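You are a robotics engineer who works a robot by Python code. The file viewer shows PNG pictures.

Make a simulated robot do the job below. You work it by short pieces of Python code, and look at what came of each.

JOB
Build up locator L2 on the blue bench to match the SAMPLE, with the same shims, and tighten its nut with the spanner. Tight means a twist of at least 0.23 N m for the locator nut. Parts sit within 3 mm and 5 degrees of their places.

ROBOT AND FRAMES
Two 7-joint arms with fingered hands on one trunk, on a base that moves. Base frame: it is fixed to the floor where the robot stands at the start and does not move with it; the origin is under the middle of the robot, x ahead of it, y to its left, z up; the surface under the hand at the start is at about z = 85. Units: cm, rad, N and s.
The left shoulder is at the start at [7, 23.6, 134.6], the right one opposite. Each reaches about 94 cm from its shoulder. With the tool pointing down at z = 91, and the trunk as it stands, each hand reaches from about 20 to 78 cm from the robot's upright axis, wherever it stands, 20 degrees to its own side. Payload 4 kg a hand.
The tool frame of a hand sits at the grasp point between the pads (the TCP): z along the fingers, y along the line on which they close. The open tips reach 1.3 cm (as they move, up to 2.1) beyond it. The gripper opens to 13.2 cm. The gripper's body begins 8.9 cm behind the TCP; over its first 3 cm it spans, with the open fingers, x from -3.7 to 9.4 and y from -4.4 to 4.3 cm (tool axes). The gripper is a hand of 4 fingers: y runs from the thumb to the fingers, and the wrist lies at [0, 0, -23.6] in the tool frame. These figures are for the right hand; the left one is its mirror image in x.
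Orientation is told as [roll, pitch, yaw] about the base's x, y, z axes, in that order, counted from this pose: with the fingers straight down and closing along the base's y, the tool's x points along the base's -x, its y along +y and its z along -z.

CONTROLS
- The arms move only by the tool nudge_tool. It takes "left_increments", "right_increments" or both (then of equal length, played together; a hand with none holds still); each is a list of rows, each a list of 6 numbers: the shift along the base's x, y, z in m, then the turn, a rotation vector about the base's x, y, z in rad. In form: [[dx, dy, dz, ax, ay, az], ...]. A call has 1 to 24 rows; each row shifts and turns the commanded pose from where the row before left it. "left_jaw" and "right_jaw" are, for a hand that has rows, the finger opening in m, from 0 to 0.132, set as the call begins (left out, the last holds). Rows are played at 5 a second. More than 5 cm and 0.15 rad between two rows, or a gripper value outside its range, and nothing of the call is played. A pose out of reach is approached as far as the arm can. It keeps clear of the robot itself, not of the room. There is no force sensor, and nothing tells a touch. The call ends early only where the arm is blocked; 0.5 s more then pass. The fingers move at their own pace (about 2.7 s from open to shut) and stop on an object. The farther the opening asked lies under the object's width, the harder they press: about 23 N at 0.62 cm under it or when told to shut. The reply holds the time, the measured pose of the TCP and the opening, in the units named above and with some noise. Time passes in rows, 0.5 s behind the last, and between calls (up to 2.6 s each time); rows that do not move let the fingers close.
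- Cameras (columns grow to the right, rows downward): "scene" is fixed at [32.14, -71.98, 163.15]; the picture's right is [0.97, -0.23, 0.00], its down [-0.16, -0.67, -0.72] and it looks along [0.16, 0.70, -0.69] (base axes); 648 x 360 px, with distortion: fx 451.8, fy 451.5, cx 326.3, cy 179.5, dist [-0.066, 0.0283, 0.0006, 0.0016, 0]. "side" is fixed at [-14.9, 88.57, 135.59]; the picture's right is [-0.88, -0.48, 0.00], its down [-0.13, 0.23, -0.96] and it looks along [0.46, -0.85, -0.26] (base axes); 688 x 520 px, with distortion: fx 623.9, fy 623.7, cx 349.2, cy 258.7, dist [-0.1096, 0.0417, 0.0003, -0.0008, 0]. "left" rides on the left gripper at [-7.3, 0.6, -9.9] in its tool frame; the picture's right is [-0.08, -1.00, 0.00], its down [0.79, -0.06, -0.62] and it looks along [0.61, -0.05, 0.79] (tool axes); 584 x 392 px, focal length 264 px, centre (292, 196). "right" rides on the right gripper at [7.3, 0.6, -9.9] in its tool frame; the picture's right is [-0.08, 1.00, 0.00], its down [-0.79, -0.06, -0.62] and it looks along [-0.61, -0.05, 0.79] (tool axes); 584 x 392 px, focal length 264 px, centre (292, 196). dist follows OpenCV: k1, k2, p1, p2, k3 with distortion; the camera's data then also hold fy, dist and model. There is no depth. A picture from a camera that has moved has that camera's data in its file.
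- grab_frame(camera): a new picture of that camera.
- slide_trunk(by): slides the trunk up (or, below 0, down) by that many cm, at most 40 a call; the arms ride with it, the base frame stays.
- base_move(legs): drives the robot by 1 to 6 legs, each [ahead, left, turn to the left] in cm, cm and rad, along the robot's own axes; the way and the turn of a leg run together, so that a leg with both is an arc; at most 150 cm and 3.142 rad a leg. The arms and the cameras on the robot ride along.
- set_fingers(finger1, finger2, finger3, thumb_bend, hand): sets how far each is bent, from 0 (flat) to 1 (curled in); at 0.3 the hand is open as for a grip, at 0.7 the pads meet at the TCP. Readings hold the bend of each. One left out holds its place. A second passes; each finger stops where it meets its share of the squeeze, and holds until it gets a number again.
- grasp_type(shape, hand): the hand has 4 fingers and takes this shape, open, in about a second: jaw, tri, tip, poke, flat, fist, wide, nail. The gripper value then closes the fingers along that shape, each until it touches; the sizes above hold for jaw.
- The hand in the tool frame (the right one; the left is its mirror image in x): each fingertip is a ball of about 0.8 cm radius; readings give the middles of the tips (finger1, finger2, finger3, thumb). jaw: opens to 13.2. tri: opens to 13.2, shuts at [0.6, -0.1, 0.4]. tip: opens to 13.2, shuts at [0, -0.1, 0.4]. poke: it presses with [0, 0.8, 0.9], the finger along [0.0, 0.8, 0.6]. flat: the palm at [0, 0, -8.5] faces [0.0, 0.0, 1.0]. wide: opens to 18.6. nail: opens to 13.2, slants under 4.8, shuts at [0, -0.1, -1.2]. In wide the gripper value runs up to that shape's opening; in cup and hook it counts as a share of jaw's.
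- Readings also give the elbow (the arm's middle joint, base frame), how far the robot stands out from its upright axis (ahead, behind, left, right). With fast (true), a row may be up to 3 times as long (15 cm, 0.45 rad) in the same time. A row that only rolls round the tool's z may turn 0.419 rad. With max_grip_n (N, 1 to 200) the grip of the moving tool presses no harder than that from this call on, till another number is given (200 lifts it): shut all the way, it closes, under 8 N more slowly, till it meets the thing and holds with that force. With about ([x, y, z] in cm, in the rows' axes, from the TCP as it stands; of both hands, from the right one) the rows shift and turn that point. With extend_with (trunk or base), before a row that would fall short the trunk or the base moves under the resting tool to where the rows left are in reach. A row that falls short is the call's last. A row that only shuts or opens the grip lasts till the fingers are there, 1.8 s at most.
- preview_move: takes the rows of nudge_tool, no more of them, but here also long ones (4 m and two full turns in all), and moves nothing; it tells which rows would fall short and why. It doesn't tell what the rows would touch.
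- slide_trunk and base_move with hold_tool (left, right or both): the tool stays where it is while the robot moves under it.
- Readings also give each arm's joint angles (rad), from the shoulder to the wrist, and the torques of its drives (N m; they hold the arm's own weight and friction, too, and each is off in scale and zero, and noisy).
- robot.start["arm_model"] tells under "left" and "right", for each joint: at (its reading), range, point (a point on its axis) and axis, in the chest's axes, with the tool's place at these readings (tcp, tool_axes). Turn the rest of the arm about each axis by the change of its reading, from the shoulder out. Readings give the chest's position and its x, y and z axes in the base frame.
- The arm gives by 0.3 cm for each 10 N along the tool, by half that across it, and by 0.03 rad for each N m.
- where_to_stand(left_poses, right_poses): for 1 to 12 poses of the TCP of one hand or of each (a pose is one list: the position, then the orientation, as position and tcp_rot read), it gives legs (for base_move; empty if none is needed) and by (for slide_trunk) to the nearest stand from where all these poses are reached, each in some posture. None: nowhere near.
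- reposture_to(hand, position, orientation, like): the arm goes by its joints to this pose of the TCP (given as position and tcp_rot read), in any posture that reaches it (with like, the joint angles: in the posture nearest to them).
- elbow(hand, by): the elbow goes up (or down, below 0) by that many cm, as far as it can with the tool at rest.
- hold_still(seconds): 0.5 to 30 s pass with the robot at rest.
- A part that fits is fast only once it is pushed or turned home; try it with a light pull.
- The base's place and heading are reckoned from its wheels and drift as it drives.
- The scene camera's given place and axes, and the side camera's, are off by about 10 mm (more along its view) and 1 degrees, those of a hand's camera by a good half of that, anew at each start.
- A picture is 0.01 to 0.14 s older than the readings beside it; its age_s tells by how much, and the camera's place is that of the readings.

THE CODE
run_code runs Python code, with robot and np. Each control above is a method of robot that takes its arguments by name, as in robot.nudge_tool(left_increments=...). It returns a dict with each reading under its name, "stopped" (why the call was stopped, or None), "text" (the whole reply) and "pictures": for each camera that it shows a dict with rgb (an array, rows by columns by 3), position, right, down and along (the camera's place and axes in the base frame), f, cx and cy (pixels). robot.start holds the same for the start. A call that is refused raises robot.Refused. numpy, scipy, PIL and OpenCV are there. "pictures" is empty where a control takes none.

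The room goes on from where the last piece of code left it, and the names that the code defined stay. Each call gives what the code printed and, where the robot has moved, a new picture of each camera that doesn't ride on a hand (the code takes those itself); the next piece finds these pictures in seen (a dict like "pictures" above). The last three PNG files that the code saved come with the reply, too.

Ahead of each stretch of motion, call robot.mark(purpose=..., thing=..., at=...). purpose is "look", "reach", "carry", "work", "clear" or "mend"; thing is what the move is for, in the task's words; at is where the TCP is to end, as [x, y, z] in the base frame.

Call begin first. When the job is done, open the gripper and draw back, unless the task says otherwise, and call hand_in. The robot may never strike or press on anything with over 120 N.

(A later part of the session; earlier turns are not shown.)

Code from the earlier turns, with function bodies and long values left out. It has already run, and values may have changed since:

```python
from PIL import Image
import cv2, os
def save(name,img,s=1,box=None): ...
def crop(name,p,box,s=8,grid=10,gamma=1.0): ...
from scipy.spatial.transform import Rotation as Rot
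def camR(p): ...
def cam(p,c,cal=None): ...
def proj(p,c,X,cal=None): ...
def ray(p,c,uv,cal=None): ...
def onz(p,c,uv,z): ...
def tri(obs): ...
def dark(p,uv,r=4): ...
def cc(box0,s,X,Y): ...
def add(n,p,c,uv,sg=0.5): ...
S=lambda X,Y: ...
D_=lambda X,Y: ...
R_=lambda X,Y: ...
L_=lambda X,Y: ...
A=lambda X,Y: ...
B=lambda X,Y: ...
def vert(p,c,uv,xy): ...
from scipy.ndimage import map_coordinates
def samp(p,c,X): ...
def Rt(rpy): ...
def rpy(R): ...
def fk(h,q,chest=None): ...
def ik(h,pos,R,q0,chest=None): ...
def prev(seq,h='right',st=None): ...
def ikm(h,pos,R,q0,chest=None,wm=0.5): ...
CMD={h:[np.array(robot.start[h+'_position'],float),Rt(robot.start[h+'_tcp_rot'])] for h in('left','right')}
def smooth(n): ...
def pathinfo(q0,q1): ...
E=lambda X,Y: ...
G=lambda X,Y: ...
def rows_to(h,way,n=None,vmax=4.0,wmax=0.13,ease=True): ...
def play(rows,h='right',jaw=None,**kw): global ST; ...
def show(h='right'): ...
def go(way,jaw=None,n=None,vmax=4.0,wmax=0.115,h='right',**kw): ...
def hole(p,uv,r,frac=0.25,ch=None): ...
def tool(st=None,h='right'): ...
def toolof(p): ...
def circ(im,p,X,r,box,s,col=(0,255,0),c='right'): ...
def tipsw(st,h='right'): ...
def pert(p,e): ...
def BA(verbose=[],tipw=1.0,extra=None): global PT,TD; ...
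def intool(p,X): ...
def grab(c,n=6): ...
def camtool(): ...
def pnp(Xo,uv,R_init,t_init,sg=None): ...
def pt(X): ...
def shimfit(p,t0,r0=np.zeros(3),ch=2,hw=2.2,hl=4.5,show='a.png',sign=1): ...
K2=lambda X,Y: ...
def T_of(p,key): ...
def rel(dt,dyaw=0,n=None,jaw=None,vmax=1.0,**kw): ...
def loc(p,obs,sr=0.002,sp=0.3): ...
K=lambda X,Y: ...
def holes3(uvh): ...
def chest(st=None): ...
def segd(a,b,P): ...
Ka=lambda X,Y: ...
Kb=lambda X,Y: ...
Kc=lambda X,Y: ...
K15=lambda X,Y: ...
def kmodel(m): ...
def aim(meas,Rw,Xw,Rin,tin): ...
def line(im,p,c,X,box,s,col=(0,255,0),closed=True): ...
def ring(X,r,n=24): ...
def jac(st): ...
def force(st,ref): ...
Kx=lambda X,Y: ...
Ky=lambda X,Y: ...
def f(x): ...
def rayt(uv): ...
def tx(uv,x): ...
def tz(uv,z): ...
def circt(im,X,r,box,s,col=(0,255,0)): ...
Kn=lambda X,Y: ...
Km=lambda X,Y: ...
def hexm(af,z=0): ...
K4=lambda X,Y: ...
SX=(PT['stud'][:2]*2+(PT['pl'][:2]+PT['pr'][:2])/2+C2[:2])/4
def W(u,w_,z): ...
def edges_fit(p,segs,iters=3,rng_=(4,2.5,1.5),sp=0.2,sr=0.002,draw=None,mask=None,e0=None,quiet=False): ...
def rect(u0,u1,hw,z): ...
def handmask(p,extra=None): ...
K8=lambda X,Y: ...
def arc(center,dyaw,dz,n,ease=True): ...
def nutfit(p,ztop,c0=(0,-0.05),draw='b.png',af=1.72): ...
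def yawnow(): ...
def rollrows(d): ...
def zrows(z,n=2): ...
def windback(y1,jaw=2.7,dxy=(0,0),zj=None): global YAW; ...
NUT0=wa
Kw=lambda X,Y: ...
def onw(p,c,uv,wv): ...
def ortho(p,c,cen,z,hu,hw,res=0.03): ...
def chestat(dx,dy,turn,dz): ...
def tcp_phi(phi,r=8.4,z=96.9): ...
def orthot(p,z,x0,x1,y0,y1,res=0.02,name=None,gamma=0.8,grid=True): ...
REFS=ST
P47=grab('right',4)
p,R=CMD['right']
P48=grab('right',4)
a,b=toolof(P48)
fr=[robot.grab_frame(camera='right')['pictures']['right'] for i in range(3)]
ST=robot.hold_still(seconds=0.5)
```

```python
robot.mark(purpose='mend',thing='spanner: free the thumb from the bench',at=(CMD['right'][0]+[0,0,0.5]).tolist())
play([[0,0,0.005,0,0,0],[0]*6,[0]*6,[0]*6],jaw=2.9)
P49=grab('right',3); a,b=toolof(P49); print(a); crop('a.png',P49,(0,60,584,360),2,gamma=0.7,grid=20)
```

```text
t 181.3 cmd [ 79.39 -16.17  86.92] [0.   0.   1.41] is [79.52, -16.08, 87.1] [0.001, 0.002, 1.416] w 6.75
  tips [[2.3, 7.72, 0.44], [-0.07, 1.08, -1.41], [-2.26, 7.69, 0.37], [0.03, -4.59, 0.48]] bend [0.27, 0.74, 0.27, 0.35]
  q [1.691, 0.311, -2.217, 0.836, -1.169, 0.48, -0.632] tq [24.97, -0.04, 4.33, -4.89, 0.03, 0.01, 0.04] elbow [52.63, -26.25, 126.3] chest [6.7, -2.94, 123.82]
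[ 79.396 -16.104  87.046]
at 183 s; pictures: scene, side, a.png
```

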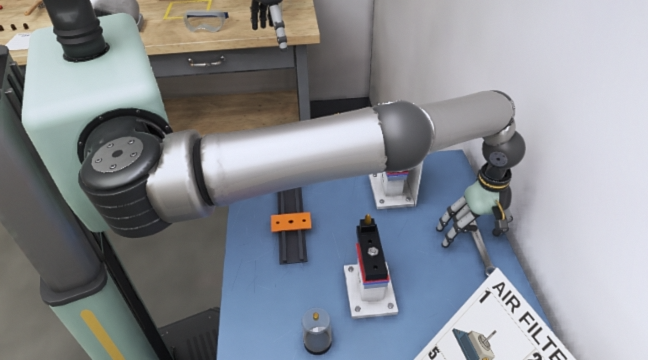

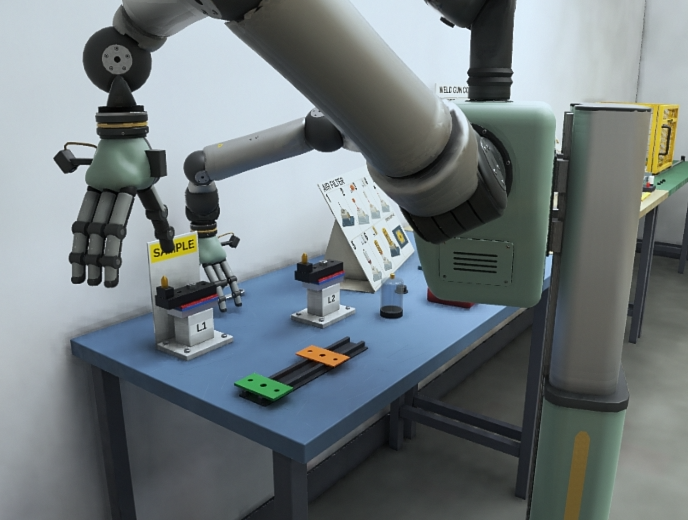

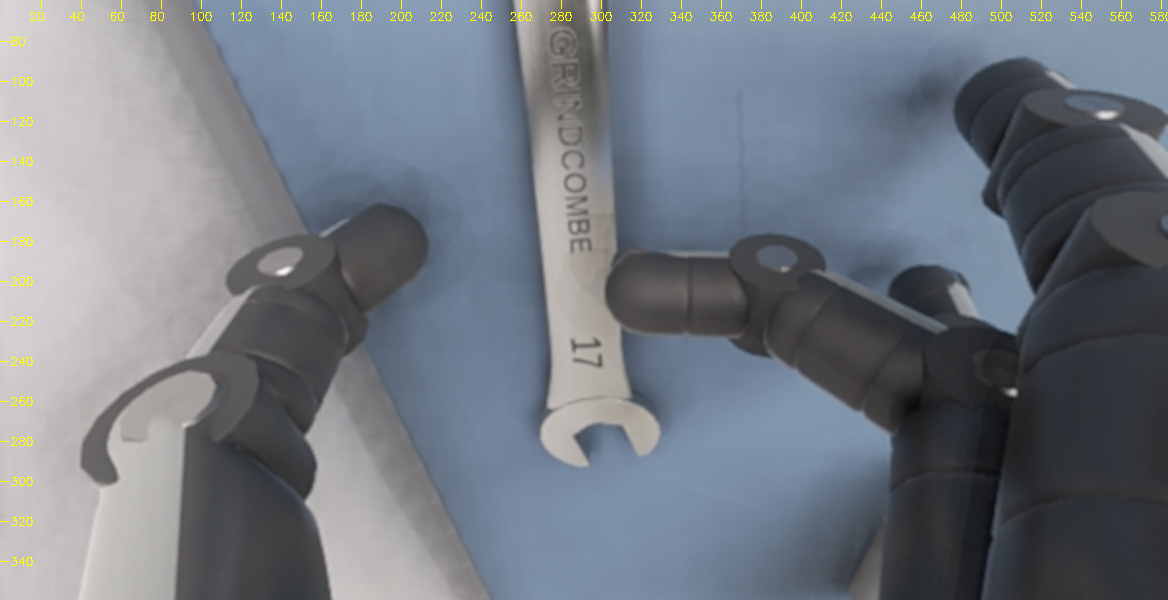

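```python
play([[0]*6],jaw=8.0,max_grip_n=20)
play([[0]*6],jaw=2.9)
P49=grab('right',3); a,b=toolof(P49); print(a); crop('a.png',P49,(0,60,584,360),2,gamma=0.7,grid=20)
```

```text
t 186.0 cmd [ 79.39 -16.17  86.92] [0.   0.   1.41] is [79.52, -16.08, 87.11] [0.001, 0.002, 1.416] w 7.99
  tips [[2.31, 10.26, -1.22], [0.04, 4.77, 0.53], [-2.33, 10.29, -1.2], [-0.01, -5.15, 0.45]] bend [0.0, 0.46, 0.0, 0.46]
  q [1.691, 0.311, -2.217, 0.836, -1.169, 0.48, -0.632] tq [25.21, 0.01, 3.99, -5.0, 0.06, 0.04, 0.05] elbow [52.63, -26.25, 126.3] chest [6.7, -2.94, 123.82]
t 187.5 cmd [ 79.39 -16.17  86.92] [0.   0.   1.41] is [79.52, -16.08, 87.11] [0.001, 0.002, 1.416] w 3.11
  tips [[2.31, 10.26, -1.22], [0.02, 2.3, -1.03], [-2.33, 10.29, -1.2], [-0.07, -2.45, -1.21]] bend [0.0, 0.66, 0.0, 0.5]
  q [1.691, 0.311, -2.217, 0.836, -1.169, 0.48, -0.632] tq [24.99, 0.07, 4.29, -4.91, 0.05, 0.02, 0.03] elbow [52.63, -26.25, 126.3] chest [6.7, -2.94, 123.82]
[ 79.397 -16.104  87.047]
at 188 s; pictures: scene, side, a.png
```

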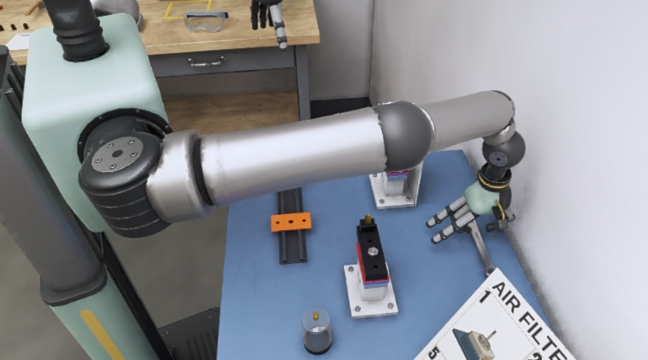

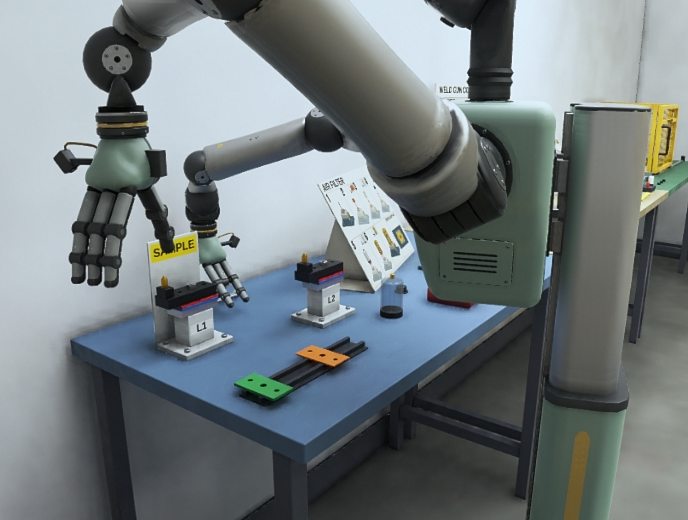

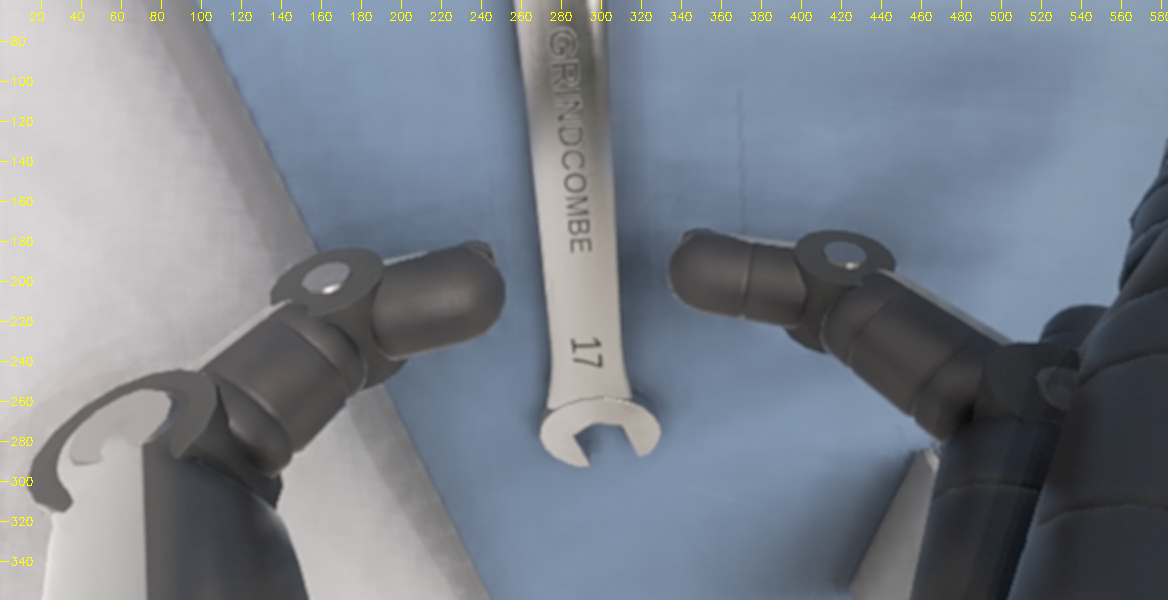

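```python
import inspect
P50=grab('right',6)
a,b=toolof(P50); print(a,rpy(b))
Image.fromarray(cv2.resize(P50['rgb'],None,fx=2,fy=2,interpolation=cv2.INTER_CUBIC)).save('a.png')
orthot(P50,a[2]-85.72,6,-13,-5,5,0.025,'b.png')
show()
```

```text
[ 79.397 -16.104  87.047] [-0.003  0.001  1.415]
t 187.5 cmd [ 79.39 -16.17  86.92] [0.   0.   1.41] is [79.52, -16.08, 87.11] [0.001, 0.002, 1.416] w 3.11
  tips [[2.31, 10.26, -1.22], [0.02, 2.3, -1.03], [-2.33, 10.29, -1.2], [-0.07, -2.45, -1.21]] bend [0.0, 0.66, 0.0, 0.5]
  q [1.691, 0.311, -2.217, 0.836, -1.169, 0.48, -0.632] tq [24.99, 0.07, 4.29, -4.91, 0.05, 0.02, 0.03] elbow [52.63, -26.25, 126.3] chest [6.7, -2.94, 123.82]
at 188 s; pictures: a.png, b.png
```

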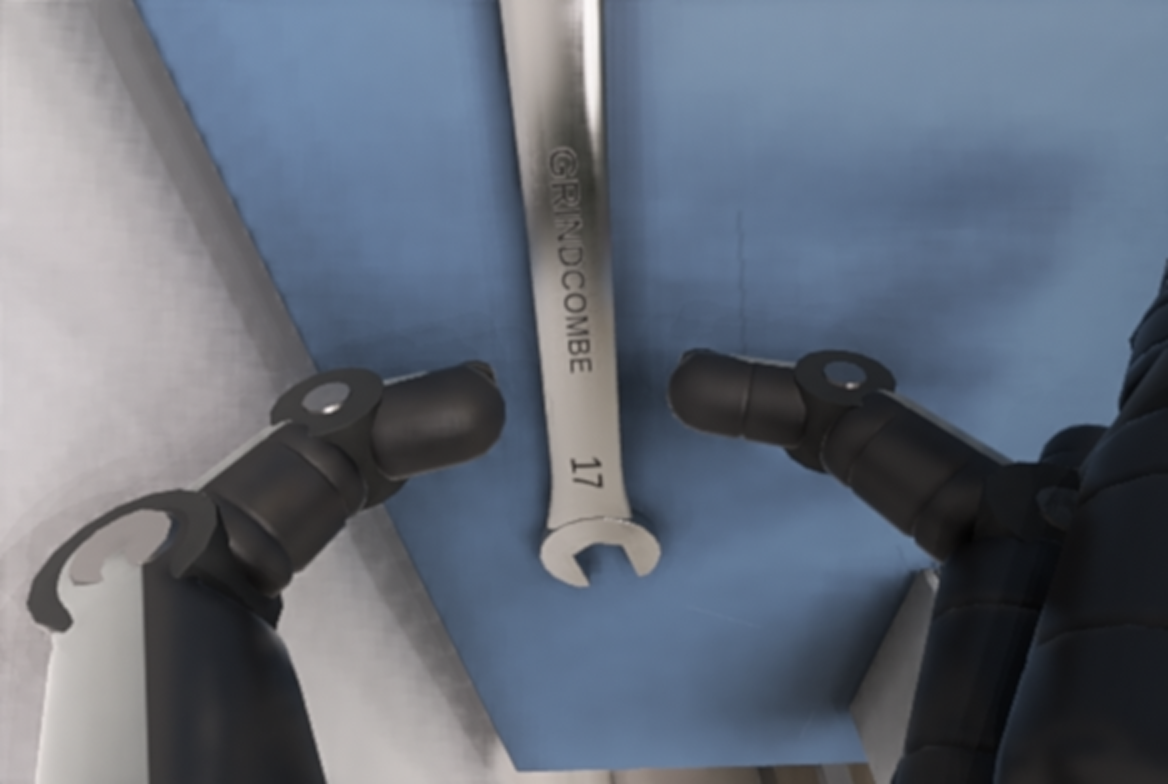

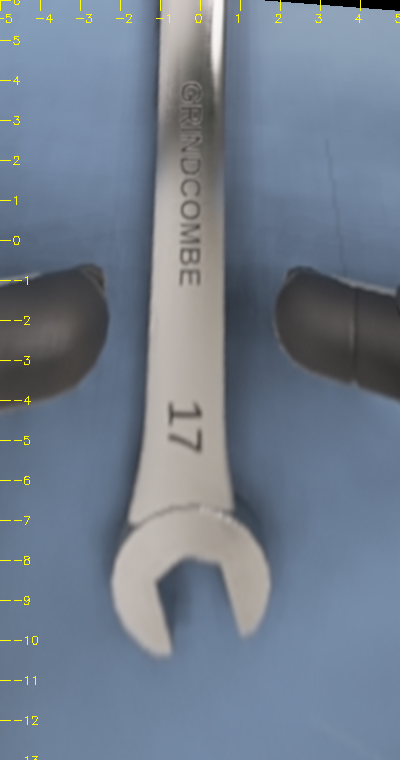

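```python
REF=ST
robot.mark(purpose='reach',thing='spanner',at=[79.3,-16.15,84.8])
p,R=CMD['right']
d=R@np.array([0,-0.12,0])
rows=[list((d*f+np.array([0,0,-2.2*f]))/100)+[0,0,0] for f in (0.35,0.35,0.2,0.1)]
play(rows)
print(force(ST,REF))
P51=grab('right',4); a,b=toolof(P51); print(a,rpy(b))
crop('a.png',P51,(200,110,400,290),5)
```

```text
t 188.6 cmd [ 79.51 -16.19  84.72] [0.   0.   1.41] is [79.58, -16.2, 84.95] [0.001, 0.002, 1.416] w 3.08
  tips [[2.31, 10.26, -1.22], [0.02, 2.3, -1.03], [-2.33, 10.29, -1.2], [0.02, -2.48, -1.27]] bend [0.0, 0.66, 0.0, 0.5]
  q [1.648, 0.291, -2.227, 0.791, -1.141, 0.483, -0.639] tq [25.21, -0.23, 4.2, -4.9, 0.17, 0.07, 0.04] elbow [52.53, -25.55, 124.49] chest [6.69, -2.94, 123.82]
[-0.169 -0.386  0.021]
[ 79.554 -16.059  84.984] [-0.003  0.001  1.415]
at 189 s; pictures: scene, side, a.png
```

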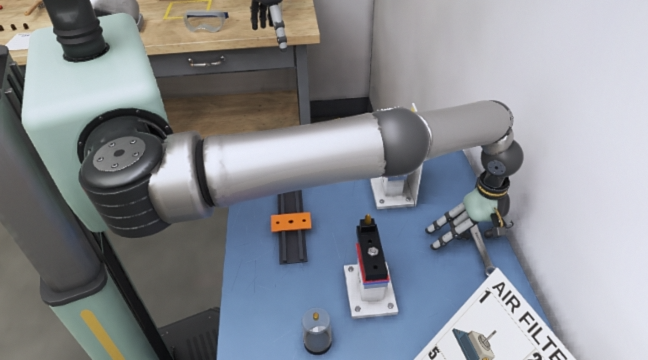

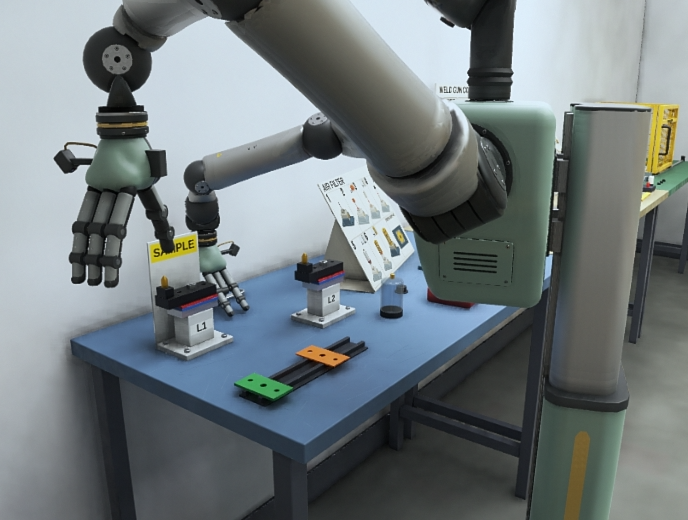

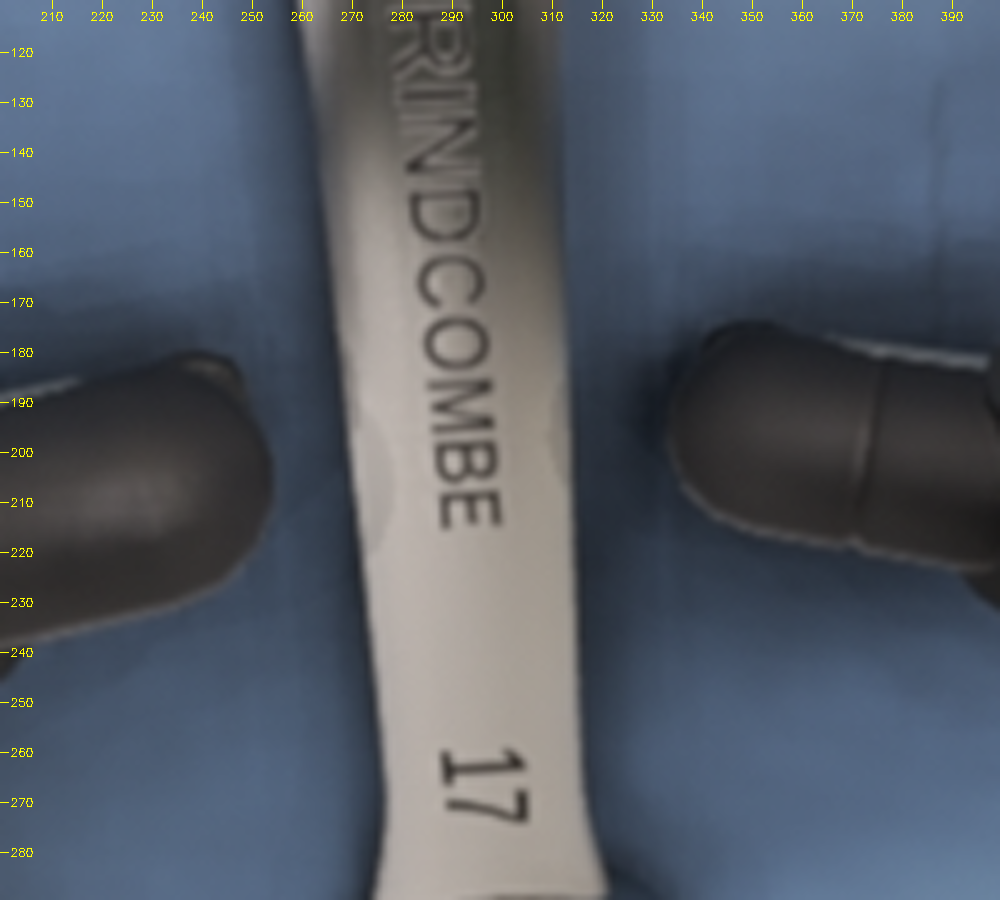

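```python
rows=[[0,0,-0.0012,0,0,0],[0,0,-0.0005,0,0,0]]+[[0]*6]*4
play(rows,jaw=0,max_grip_n=5)
print(force(ST,REF))
P52=grab('right',4); a,b=toolof(P52); print(a,rpy(b))
crop('a.png',P52,(200,110,400,290),5)
Image.fromarray(cv2.resize(P52['rgb'],None,fx=2,fy=2,interpolation=cv2.INTER_CUBIC)).save('b.png')
```

```text
t 190.3 cmd [ 79.51 -16.19  84.55] [0.   0.   1.41] is [79.48, -16.21, 84.83] [0.002, 0.003, 1.416] w 1.13
  tips [[2.36, 9.77, -0.69], [-0.13, 1.12, -1.02], [-2.26, 9.66, -0.67], [0.04, -1.77, -1.31]] bend [0.07, 0.73, 0.06, 0.54]
  q [1.646, 0.291, -2.227, 0.785, -1.141, 0.487, -0.641] tq [23.09, 0.36, 2.95, -4.69, 0.08, -0.19, -0.02] elbow [52.53, -25.55, 124.49] chest [6.65, -2.83, 123.96]
[-0.743  0.679  3.903]
[ 79.537 -16.186  84.897] [0.001 0.    1.414]
at 190 s; pictures: scene, side, a.png, b.png
```

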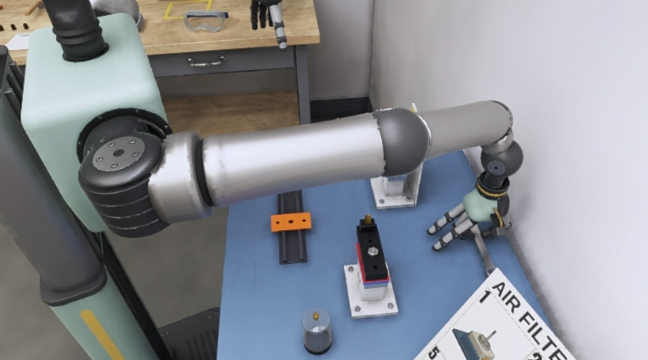

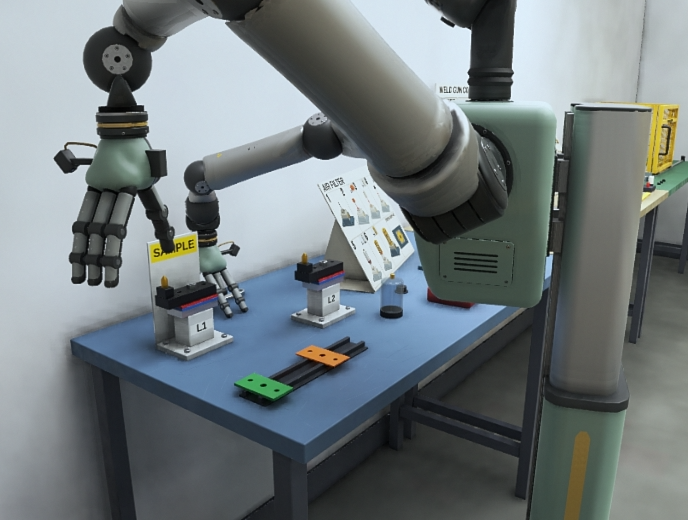

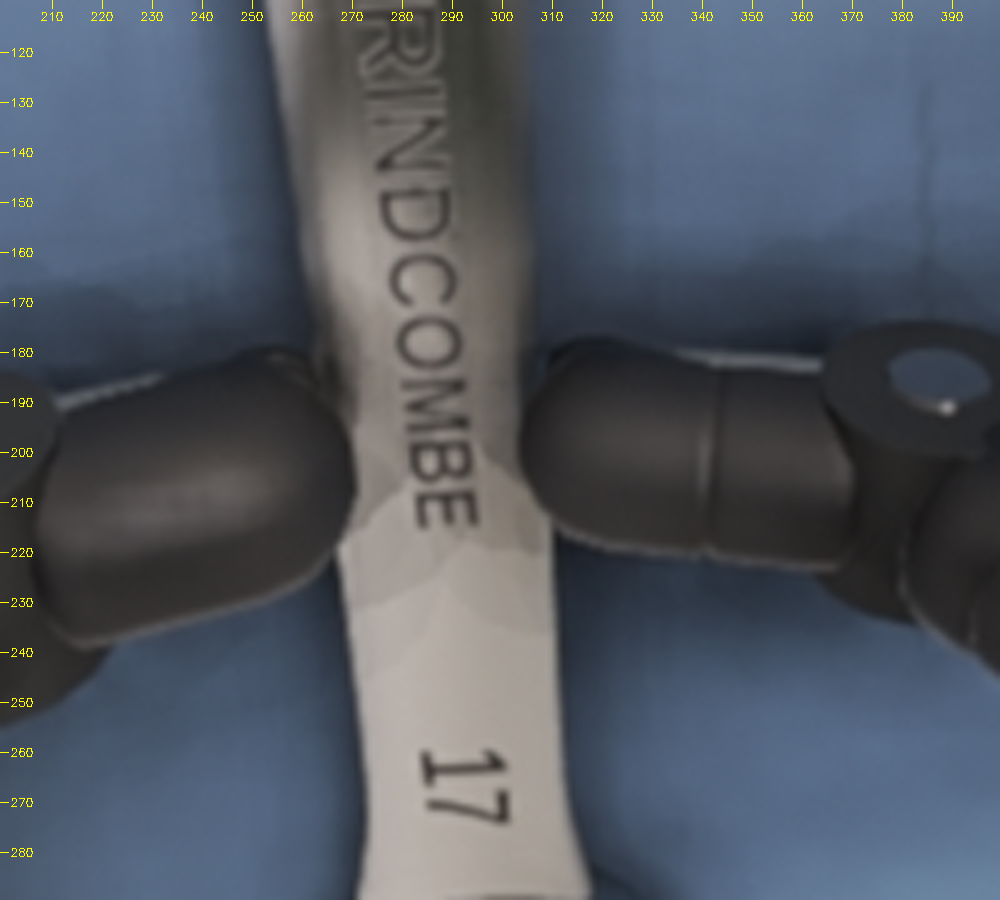

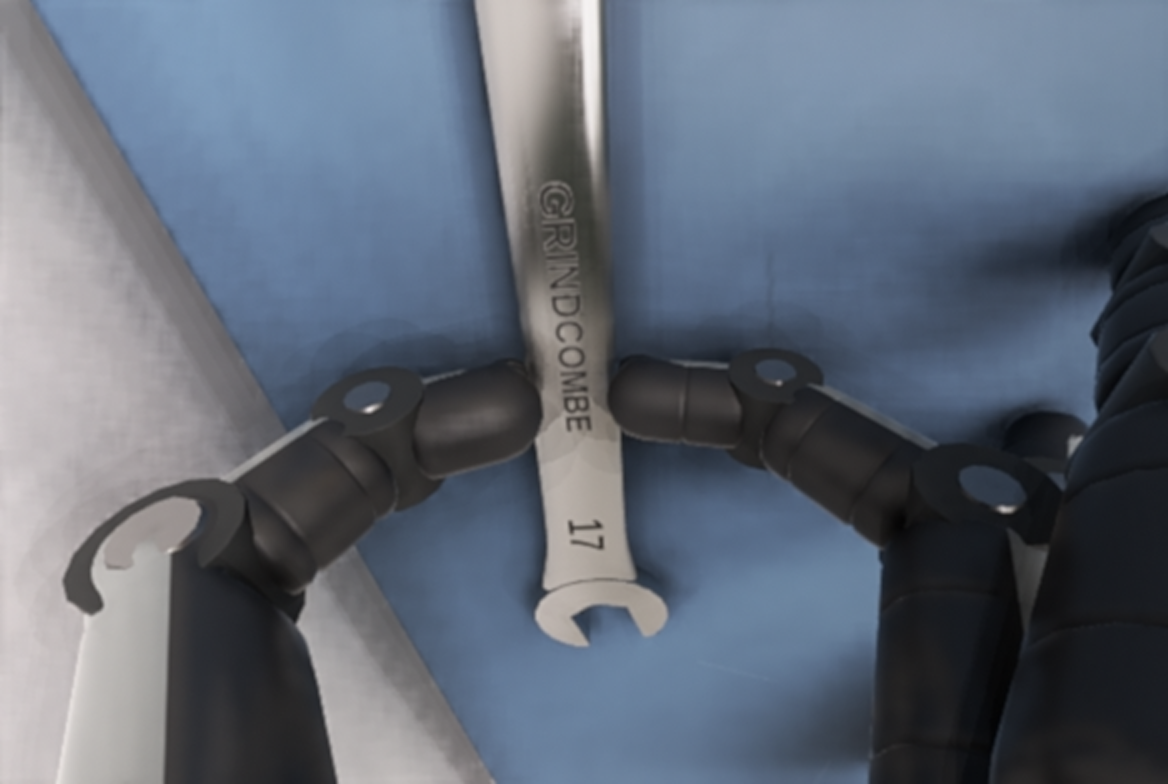

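```python
SPAN_PICK=(CMD['right'][0].copy(),CMD['right'][1].copy())
robot.mark(purpose='carry',thing='spanner',at=[79.5,-16.2,87.2])
rows=[[0,0,0.008,0,0,0]]*3
play(rows)
print(force(ST,REF))
P53=grab('right',4); a,b=toolof(P53); print(a,rpy(b))
crop('a.png',P53,(200,110,400,290),5)
Image.fromarray(cv2.resize(P53['rgb'],None,fx=2,fy=2,interpolation=cv2.INTER_CUBIC)).save('b.png')
```

```text
t 191.3 cmd [ 79.51 -16.19  86.95] [0.   0.   1.41] is [79.53, -16.21, 87.19] [-0.001, 0.005, 1.417] w 1.02
  tips [[2.26, 9.13, -0.3], [-0.02, 1.28, -0.97], [-2.28, 9.04, -0.23], [0.05, -1.81, -1.18]] bend [0.12, 0.73, 0.12, 0.55]
  q [1.689, 0.309, -2.215, 0.826, -1.173, 0.483, -0.641] tq [25.84, 0.14, 4.65, -5.03, 0.06, 0.0, 0.08] elbow [52.75, -26.27, 125.83] chest [6.79, -2.75, 123.9]
[-0.055 -0.011 -1.375]
[ 79.553 -16.151  87.014] [-0.003  0.002  1.416]
at 191 s; pictures: scene, side, a.png, b.png
```

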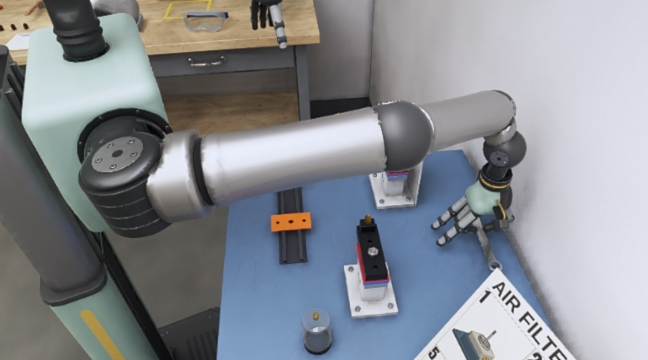

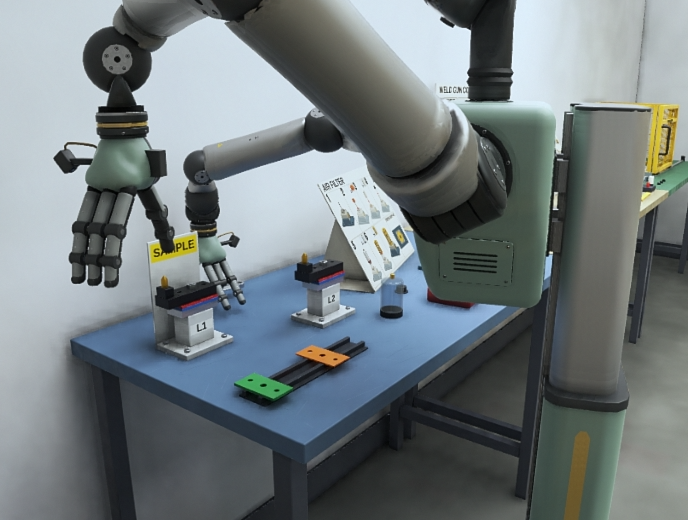

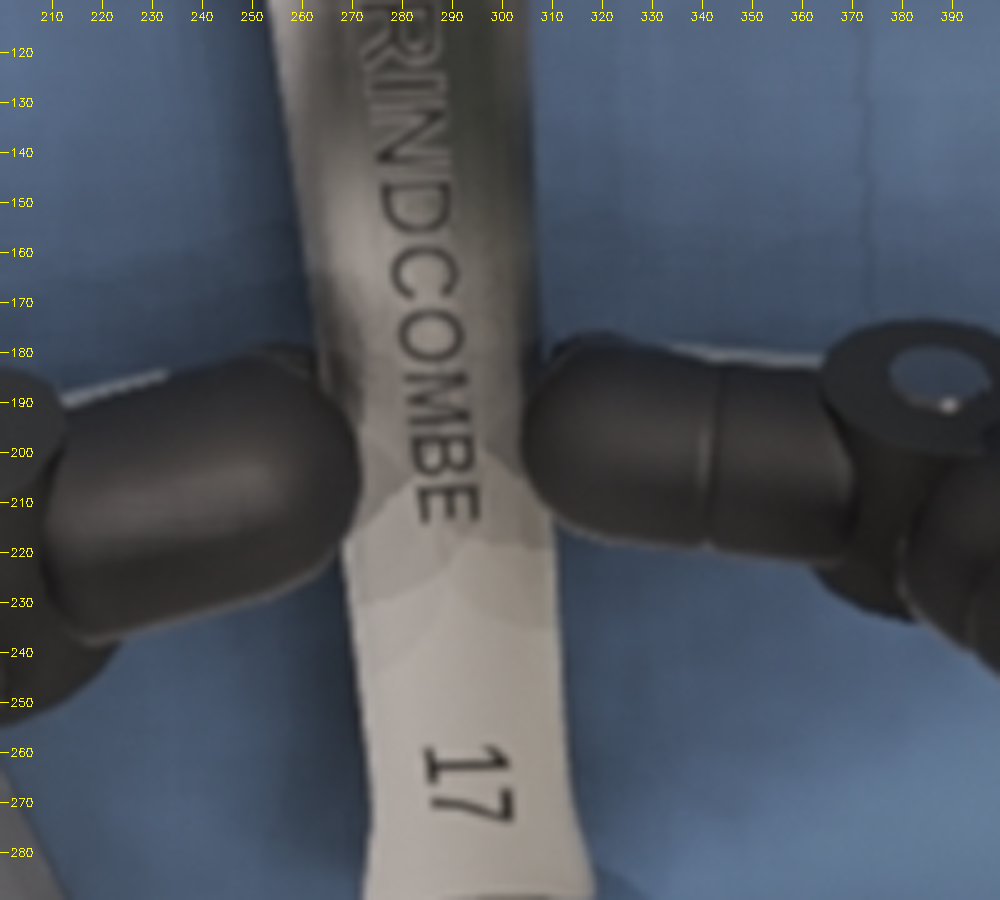

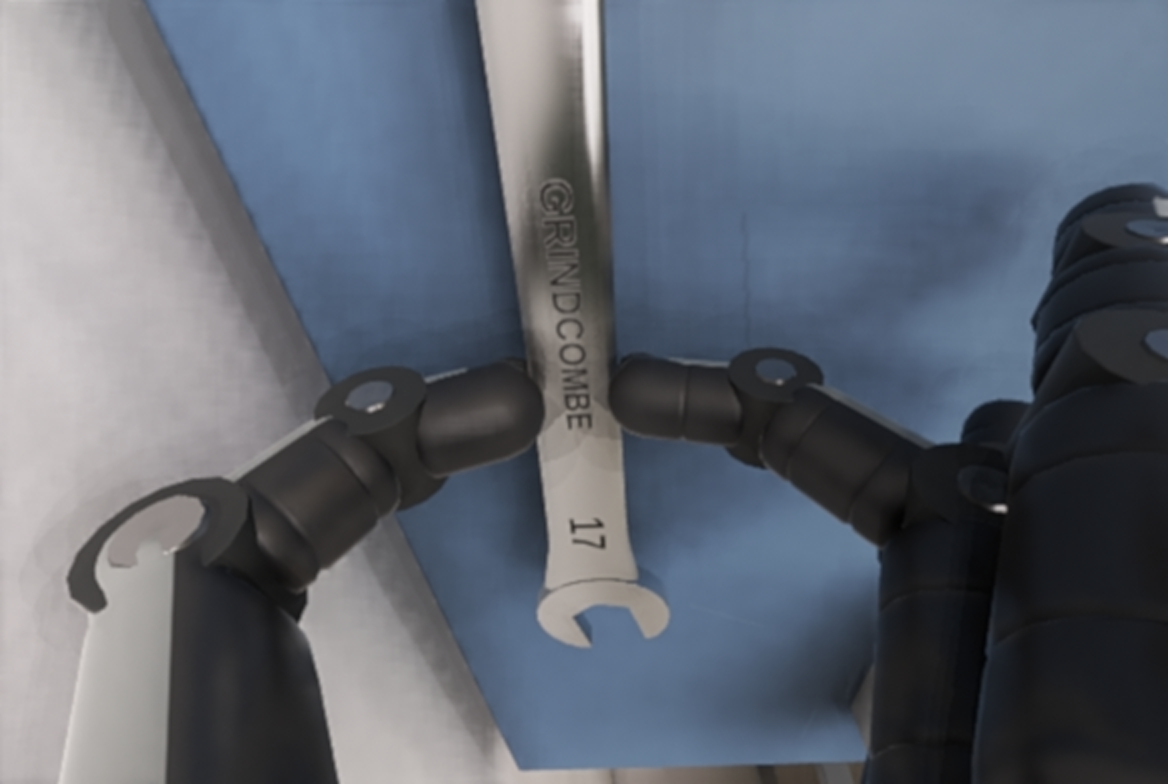

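```python
robot.mark(purpose='carry',thing='spanner',at=[64.0,-24.0,99.0])
p,R=CMD['right']
go([(p+np.array([-3.6,-0.3,1.2]),R)],n=4,jaw=0,max_grip_n=16)
print(force(ST,REF))
P54=grab('right',6); a,b=toolof(P54); print(a,rpy(b))
crop('a.png',P54,(200,110,400,290),5)
Image.fromarray(cv2.resize(P54['rgb'],None,fx=2,fy=2,interpolation=cv2.INTER_CUBIC)).save('b.png')
orthot(P54,-0.85,-5,-12,-3.5,3.5,0.01,'c.png')
```

```text
t 192.5 cmd [ 75.91 -16.49  88.15] [0.   0.   1.41] is [75.88, -16.53, 88.39] [-0.001, 0.004, 1.415] w 0.99
  tips [[2.29, 9.38, -0.51], [0.03, 1.12, -1.09], [-2.32, 9.25, -0.46], [0.05, -1.81, -1.18]] bend [0.09, 0.73, 0.1, 0.55]
  q [1.752, 0.452, -2.131, 1.124, -1.199, 0.344, -0.529] tq [25.04, -0.26, 6.34, -3.82, 0.0, 0.1, 0.02] elbow [51.76, -30.97, 128.05] chest [6.78, -2.78, 123.9]
[ 0.681 -0.567 -1.985]
[ 75.799 -16.389  88.492] [-0.004  0.     1.415]
at 193 s; pictures: scene, side, a.png, b.png, c.png
```

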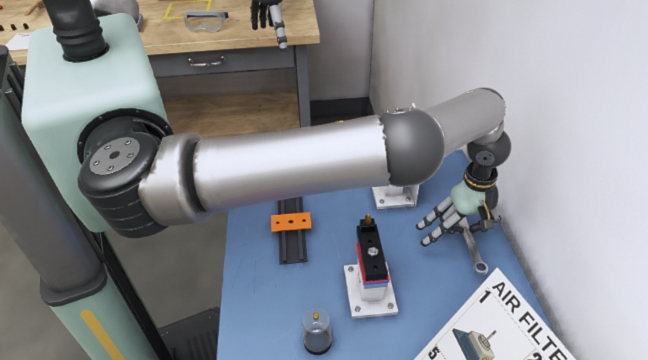

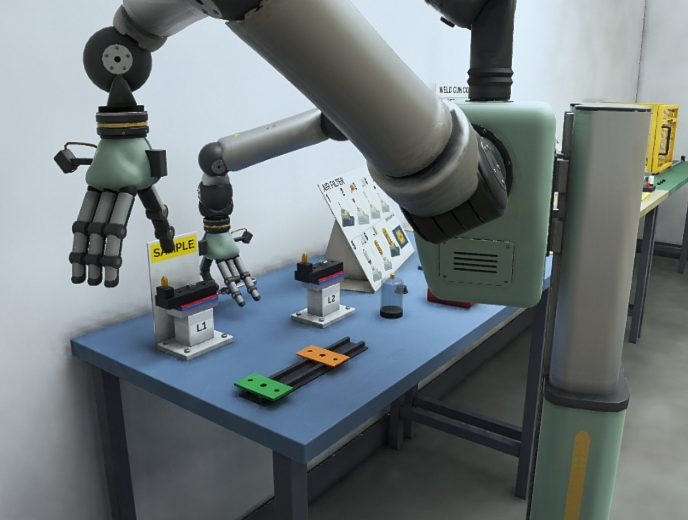

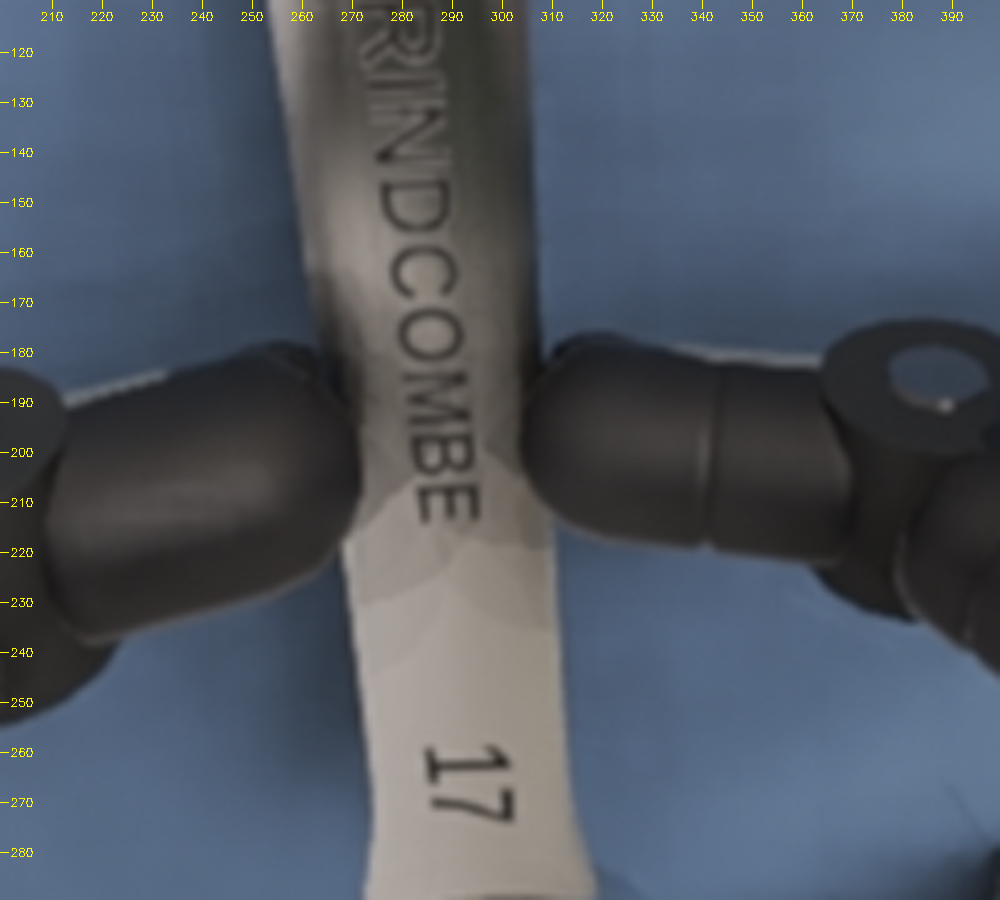

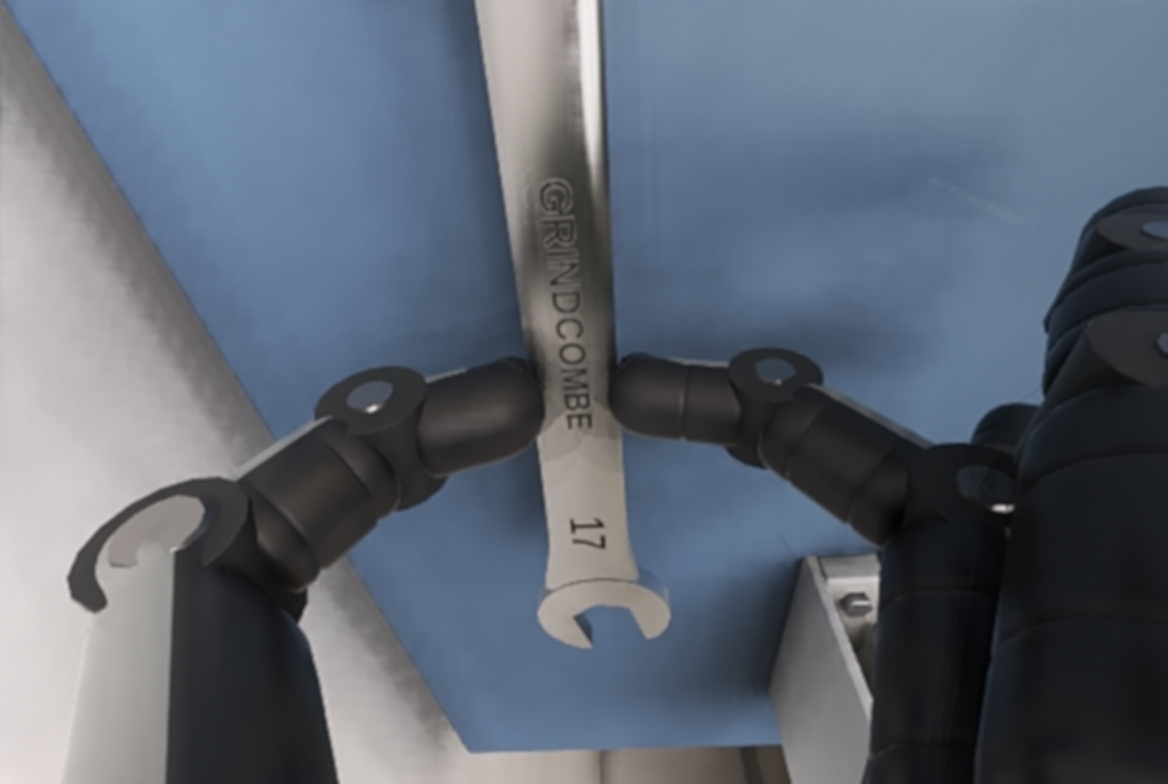

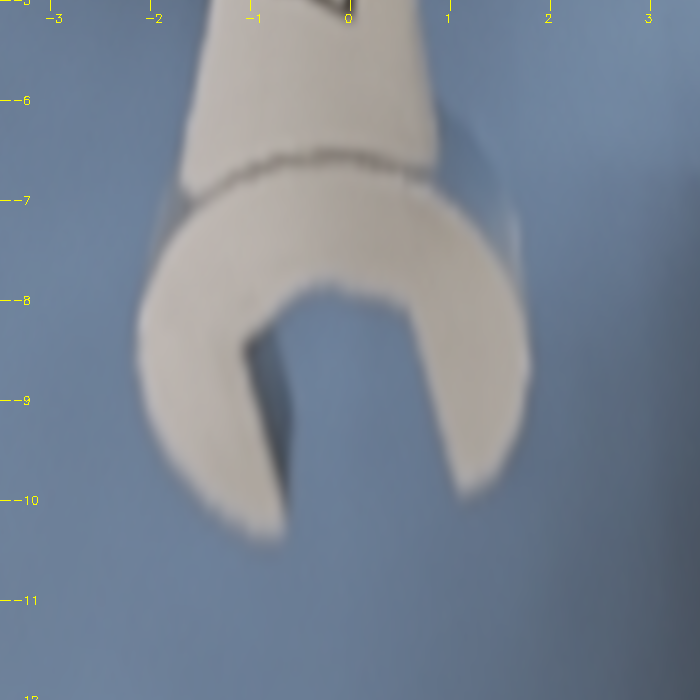

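```python
def slotfit(p,z=-0.87,A=(-8.45,-1.05),B=(-8.08,0.63),ang=0.245,draw=None):
    im=p['rgb'].astype(np.float32); g=im[...,0]
    d=np.array([-np.cos(ang),np.sin(ang)]); n=np.array([np.sin(ang),np.cos(ang)])
    out=[]
    for P0,sg in ((np.array(A),1),(np.array(B),-1)):
        E=[]
        for s in np.linspace(0.25,1.45,13):
            o=np.linspace(-0.25,0.25,51); X=P0+d*s+sg*o[:,None]*n
            uv=pt(np.c_[X,np.full(len(X),z)]); v=map_coordinates(g,[uv[:,1],uv[:,0]],order=3)
            gr=-np.gradient(v); k=np.argmax(gr); w=np.clip(gr-0.5*gr[k],0,None); w[np.abs(np.arange(51)-k)>10]=0
            E.append(P0+d*s+sg*n*(w@o/w.sum()))
        E=np.array(E); c=np.polyfit(E[:,0],E[:,1],1); out.append(c)
    a=[np.arctan(-c[0]) for c in out]; y=[np.polyval(c,-9.1) for c in out]
    am=np.mean(a); print('slot angles',np.degrees(a).round(1),'width',round((y[1]-y[0])*np.cos(am),3),'mid y at x=-9.1',round(np.mean(y),3))
    return am,np.mean(y)
for P in (P52,P53,P54): slotfit(P)
SANG=np.radians(14.2); SC=np.array([-8.8,-0.08,-0.87])
def span_pose(cang,back,zbot):
    """TCP and yaw for the slot pointing along the base angle cang, backed off by back, head's bottom at zbot"""
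    for yaw in (cang-SANG,):
        R=Rt([0,0,yaw]); d=R@np.array([-np.cos(SANG),np.sin(SANG),0])
        c=np.array([SX[0],SX[1],zbot+0.66])-d*back
        return c-R@SC,yaw,d
print(span_pose(np.pi+NUT0,2.9,97.7),NUT0,SX)
```

```text
slot angles [14.1 15.7] width 1.717 mid y at x=-9.1 -0.071
slot angles [14.1 15.1] width 1.717 mid y at x=-9.1 -0.033
slot angles [15.1 14.7] width 1.718 mid y at x=-9.1 -0.024
(array([ 63.971, -24.677,  97.49 ]), np.float64(2.95240061338609), array([-0.998, -0.059,  0.   ])) 0.058644713579491414 [ 52.448 -23.113]
at 193 s; pictures: none, as the robot has not moved
```

```python
SANG=np.radians(14.8); SC=np.array([-8.8,-0.11,-0.87])
pe,ye,de=span_pose(np.pi+NUT0,3.3,97.9); print(pe,ye)
pe=pe+np.array([-0.05,-0.1,-0.2])
WAY=[(np.array([71.5,-19.5,94.5]),1.9),(np.array([66.8,-23.0,98.2]),2.55),(pe,ye)]
seq=[(w[0],[0,0,w[1]]) for w in WAY]
for da in (0,-0.3,-0.6):
    p_,y_,_=span_pose(np.pi+NUT0+da,0,97.1); seq.append((p_,[0,0,y_])); print(p_,y_)
print(prev(seq,st=ST))
rows=rows_to('right',[(p,Rt([0,0,o])) for p,o in WAY],None,2.5,0.11); print(len(rows)); print(np.round(np.array(rows)*[100,100,100,1,1,1],2))
print(robot.preview_move(right_increments=[[float(v) for v in r] for r in rows])['text'])
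```

```text
[ 64.345 -24.773  97.69 ] 2.941928637874124
[ 61.051 -24.966  96.89 ] 2.941928637874124
[ 60.119 -27.426  96.89 ] 2.6419286378741242
[ 58.502 -29.501  96.89 ] 2.341928637874124
every row is in reach
right fingertips at the last pose, as now bent (base frame): [[53.3, -37.6, 97.3], [57.7, -30.2, 97.8], [50.2, -34.2, 97.2], [59.8, -28.2, 98.0]]
18
[[-0.58 -0.39  0.83  0.    0.    0.06]
 [-0.6  -0.41  0.87  0.    0.    0.07]
 [-0.64 -0.44  0.93  0.    0.    0.07]
 [-0.7  -0.48  1.01  0.    0.    0.08]
 [-0.77 -0.52  1.1   0.    0.    0.09]
 [-0.83 -0.57  1.2   0.    0.    0.09]
 [-0.77 -0.56  0.79 -0.   -0.    0.1 ]
 [-0.75 -0.56  0.59  0.    0.    0.1 ]
 [-0.77 -0.57  0.6   0.    0.    0.11]
 [-0.77 -0.57  0.6   0.    0.    0.11]
 [-0.75 -0.56  0.59  0.    0.    0.1 ]
 [-0.71 -0.53  0.56  0.    0.    0.1 ]
 [-0.65 -0.48  0.33  0.    0.    0.09]
 [-0.54 -0.41 -0.15  0.    0.    0.09]
 [-0.5  -0.37 -0.14  0.    0.    0.08]
 [-0.46 -0.34 -0.13  0.    0.    0.07]
 [-0.43 -0.32 -0.12  0.    0.    0.07]
 [-0.41 -0.31 -0.12  0.    0.    0.06]]
every row is in reach
right fingertips at the last pose, as now bent (base frame): [[64.6, -34.5, 98.1], [64.0, -25.9, 98.7], [60.1, -33.5, 98.0], [64.6, -23.1, 98.9]]
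at 193 s; pictures: scene, side
```

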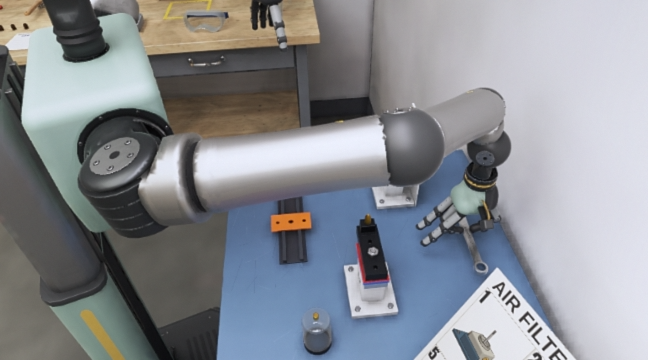

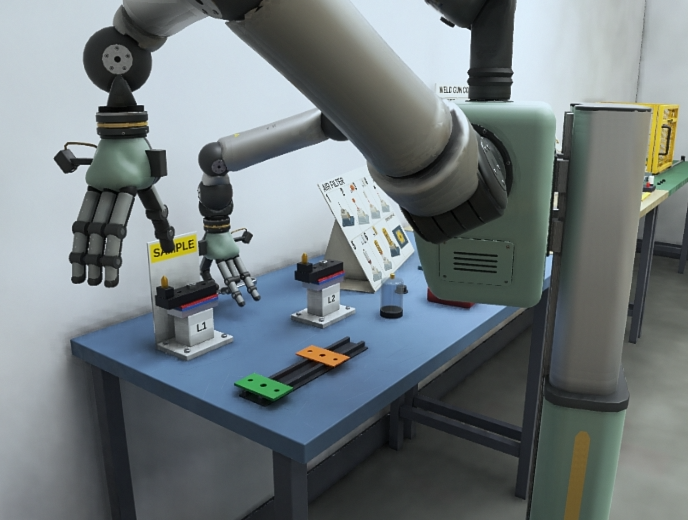

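```python
robot.mark(purpose='carry',thing='spanner to the locator nut',at=[float(v) for v in pe])
play(rows)
P55=grab('right',6); a,b=toolof(P55); print(a,rpy(b))
Image.fromarray(cv2.resize(P55['rgb'],None,fx=2,fy=2,interpolation=cv2.INTER_CUBIC)).save('a.png')
crop('b.png',P55,(250,270,360,370),9,gamma=0.7)
slotfit(P55)
orthot(P55,a[2]-97.8,-5,-15,-4.5,4.5,0.0125,'c.png');print(b.T@(np.array([SX[0],SX[1],97.8])-a))
```

```text
t 196.6 cmd [ 64.3  -24.87  97.49] [0.    0.    2.942] is [64.19, -24.83, 97.63] [-0.002, -0.004, 2.94] w 0.99
  tips [[2.29, 9.38, -0.51], [0.03, 1.12, -1.09], [-2.32, 9.25, -0.46], [0.05, -1.81, -1.18]] bend [0.09, 0.73, 0.1, 0.55]
  q [2.194, 0.827, -2.32, 1.805, -1.218, 0.337, -1.862] tq [17.45, -5.28, 7.8, -4.13, 0.2, 0.05, 0.02] elbow [43.92, -44.06, 136.8] chest [6.65, -3.04, 124.1]
[ 64.189 -24.745  97.798] [-0.004 -0.005  2.94 ]
slot angles [16.1 14.9] width 1.728 mid y at x=-9.1 0.027
[-11.83    0.755   0.052]
at 197 s; pictures: scene, side, a.png, b.png, c.png
```

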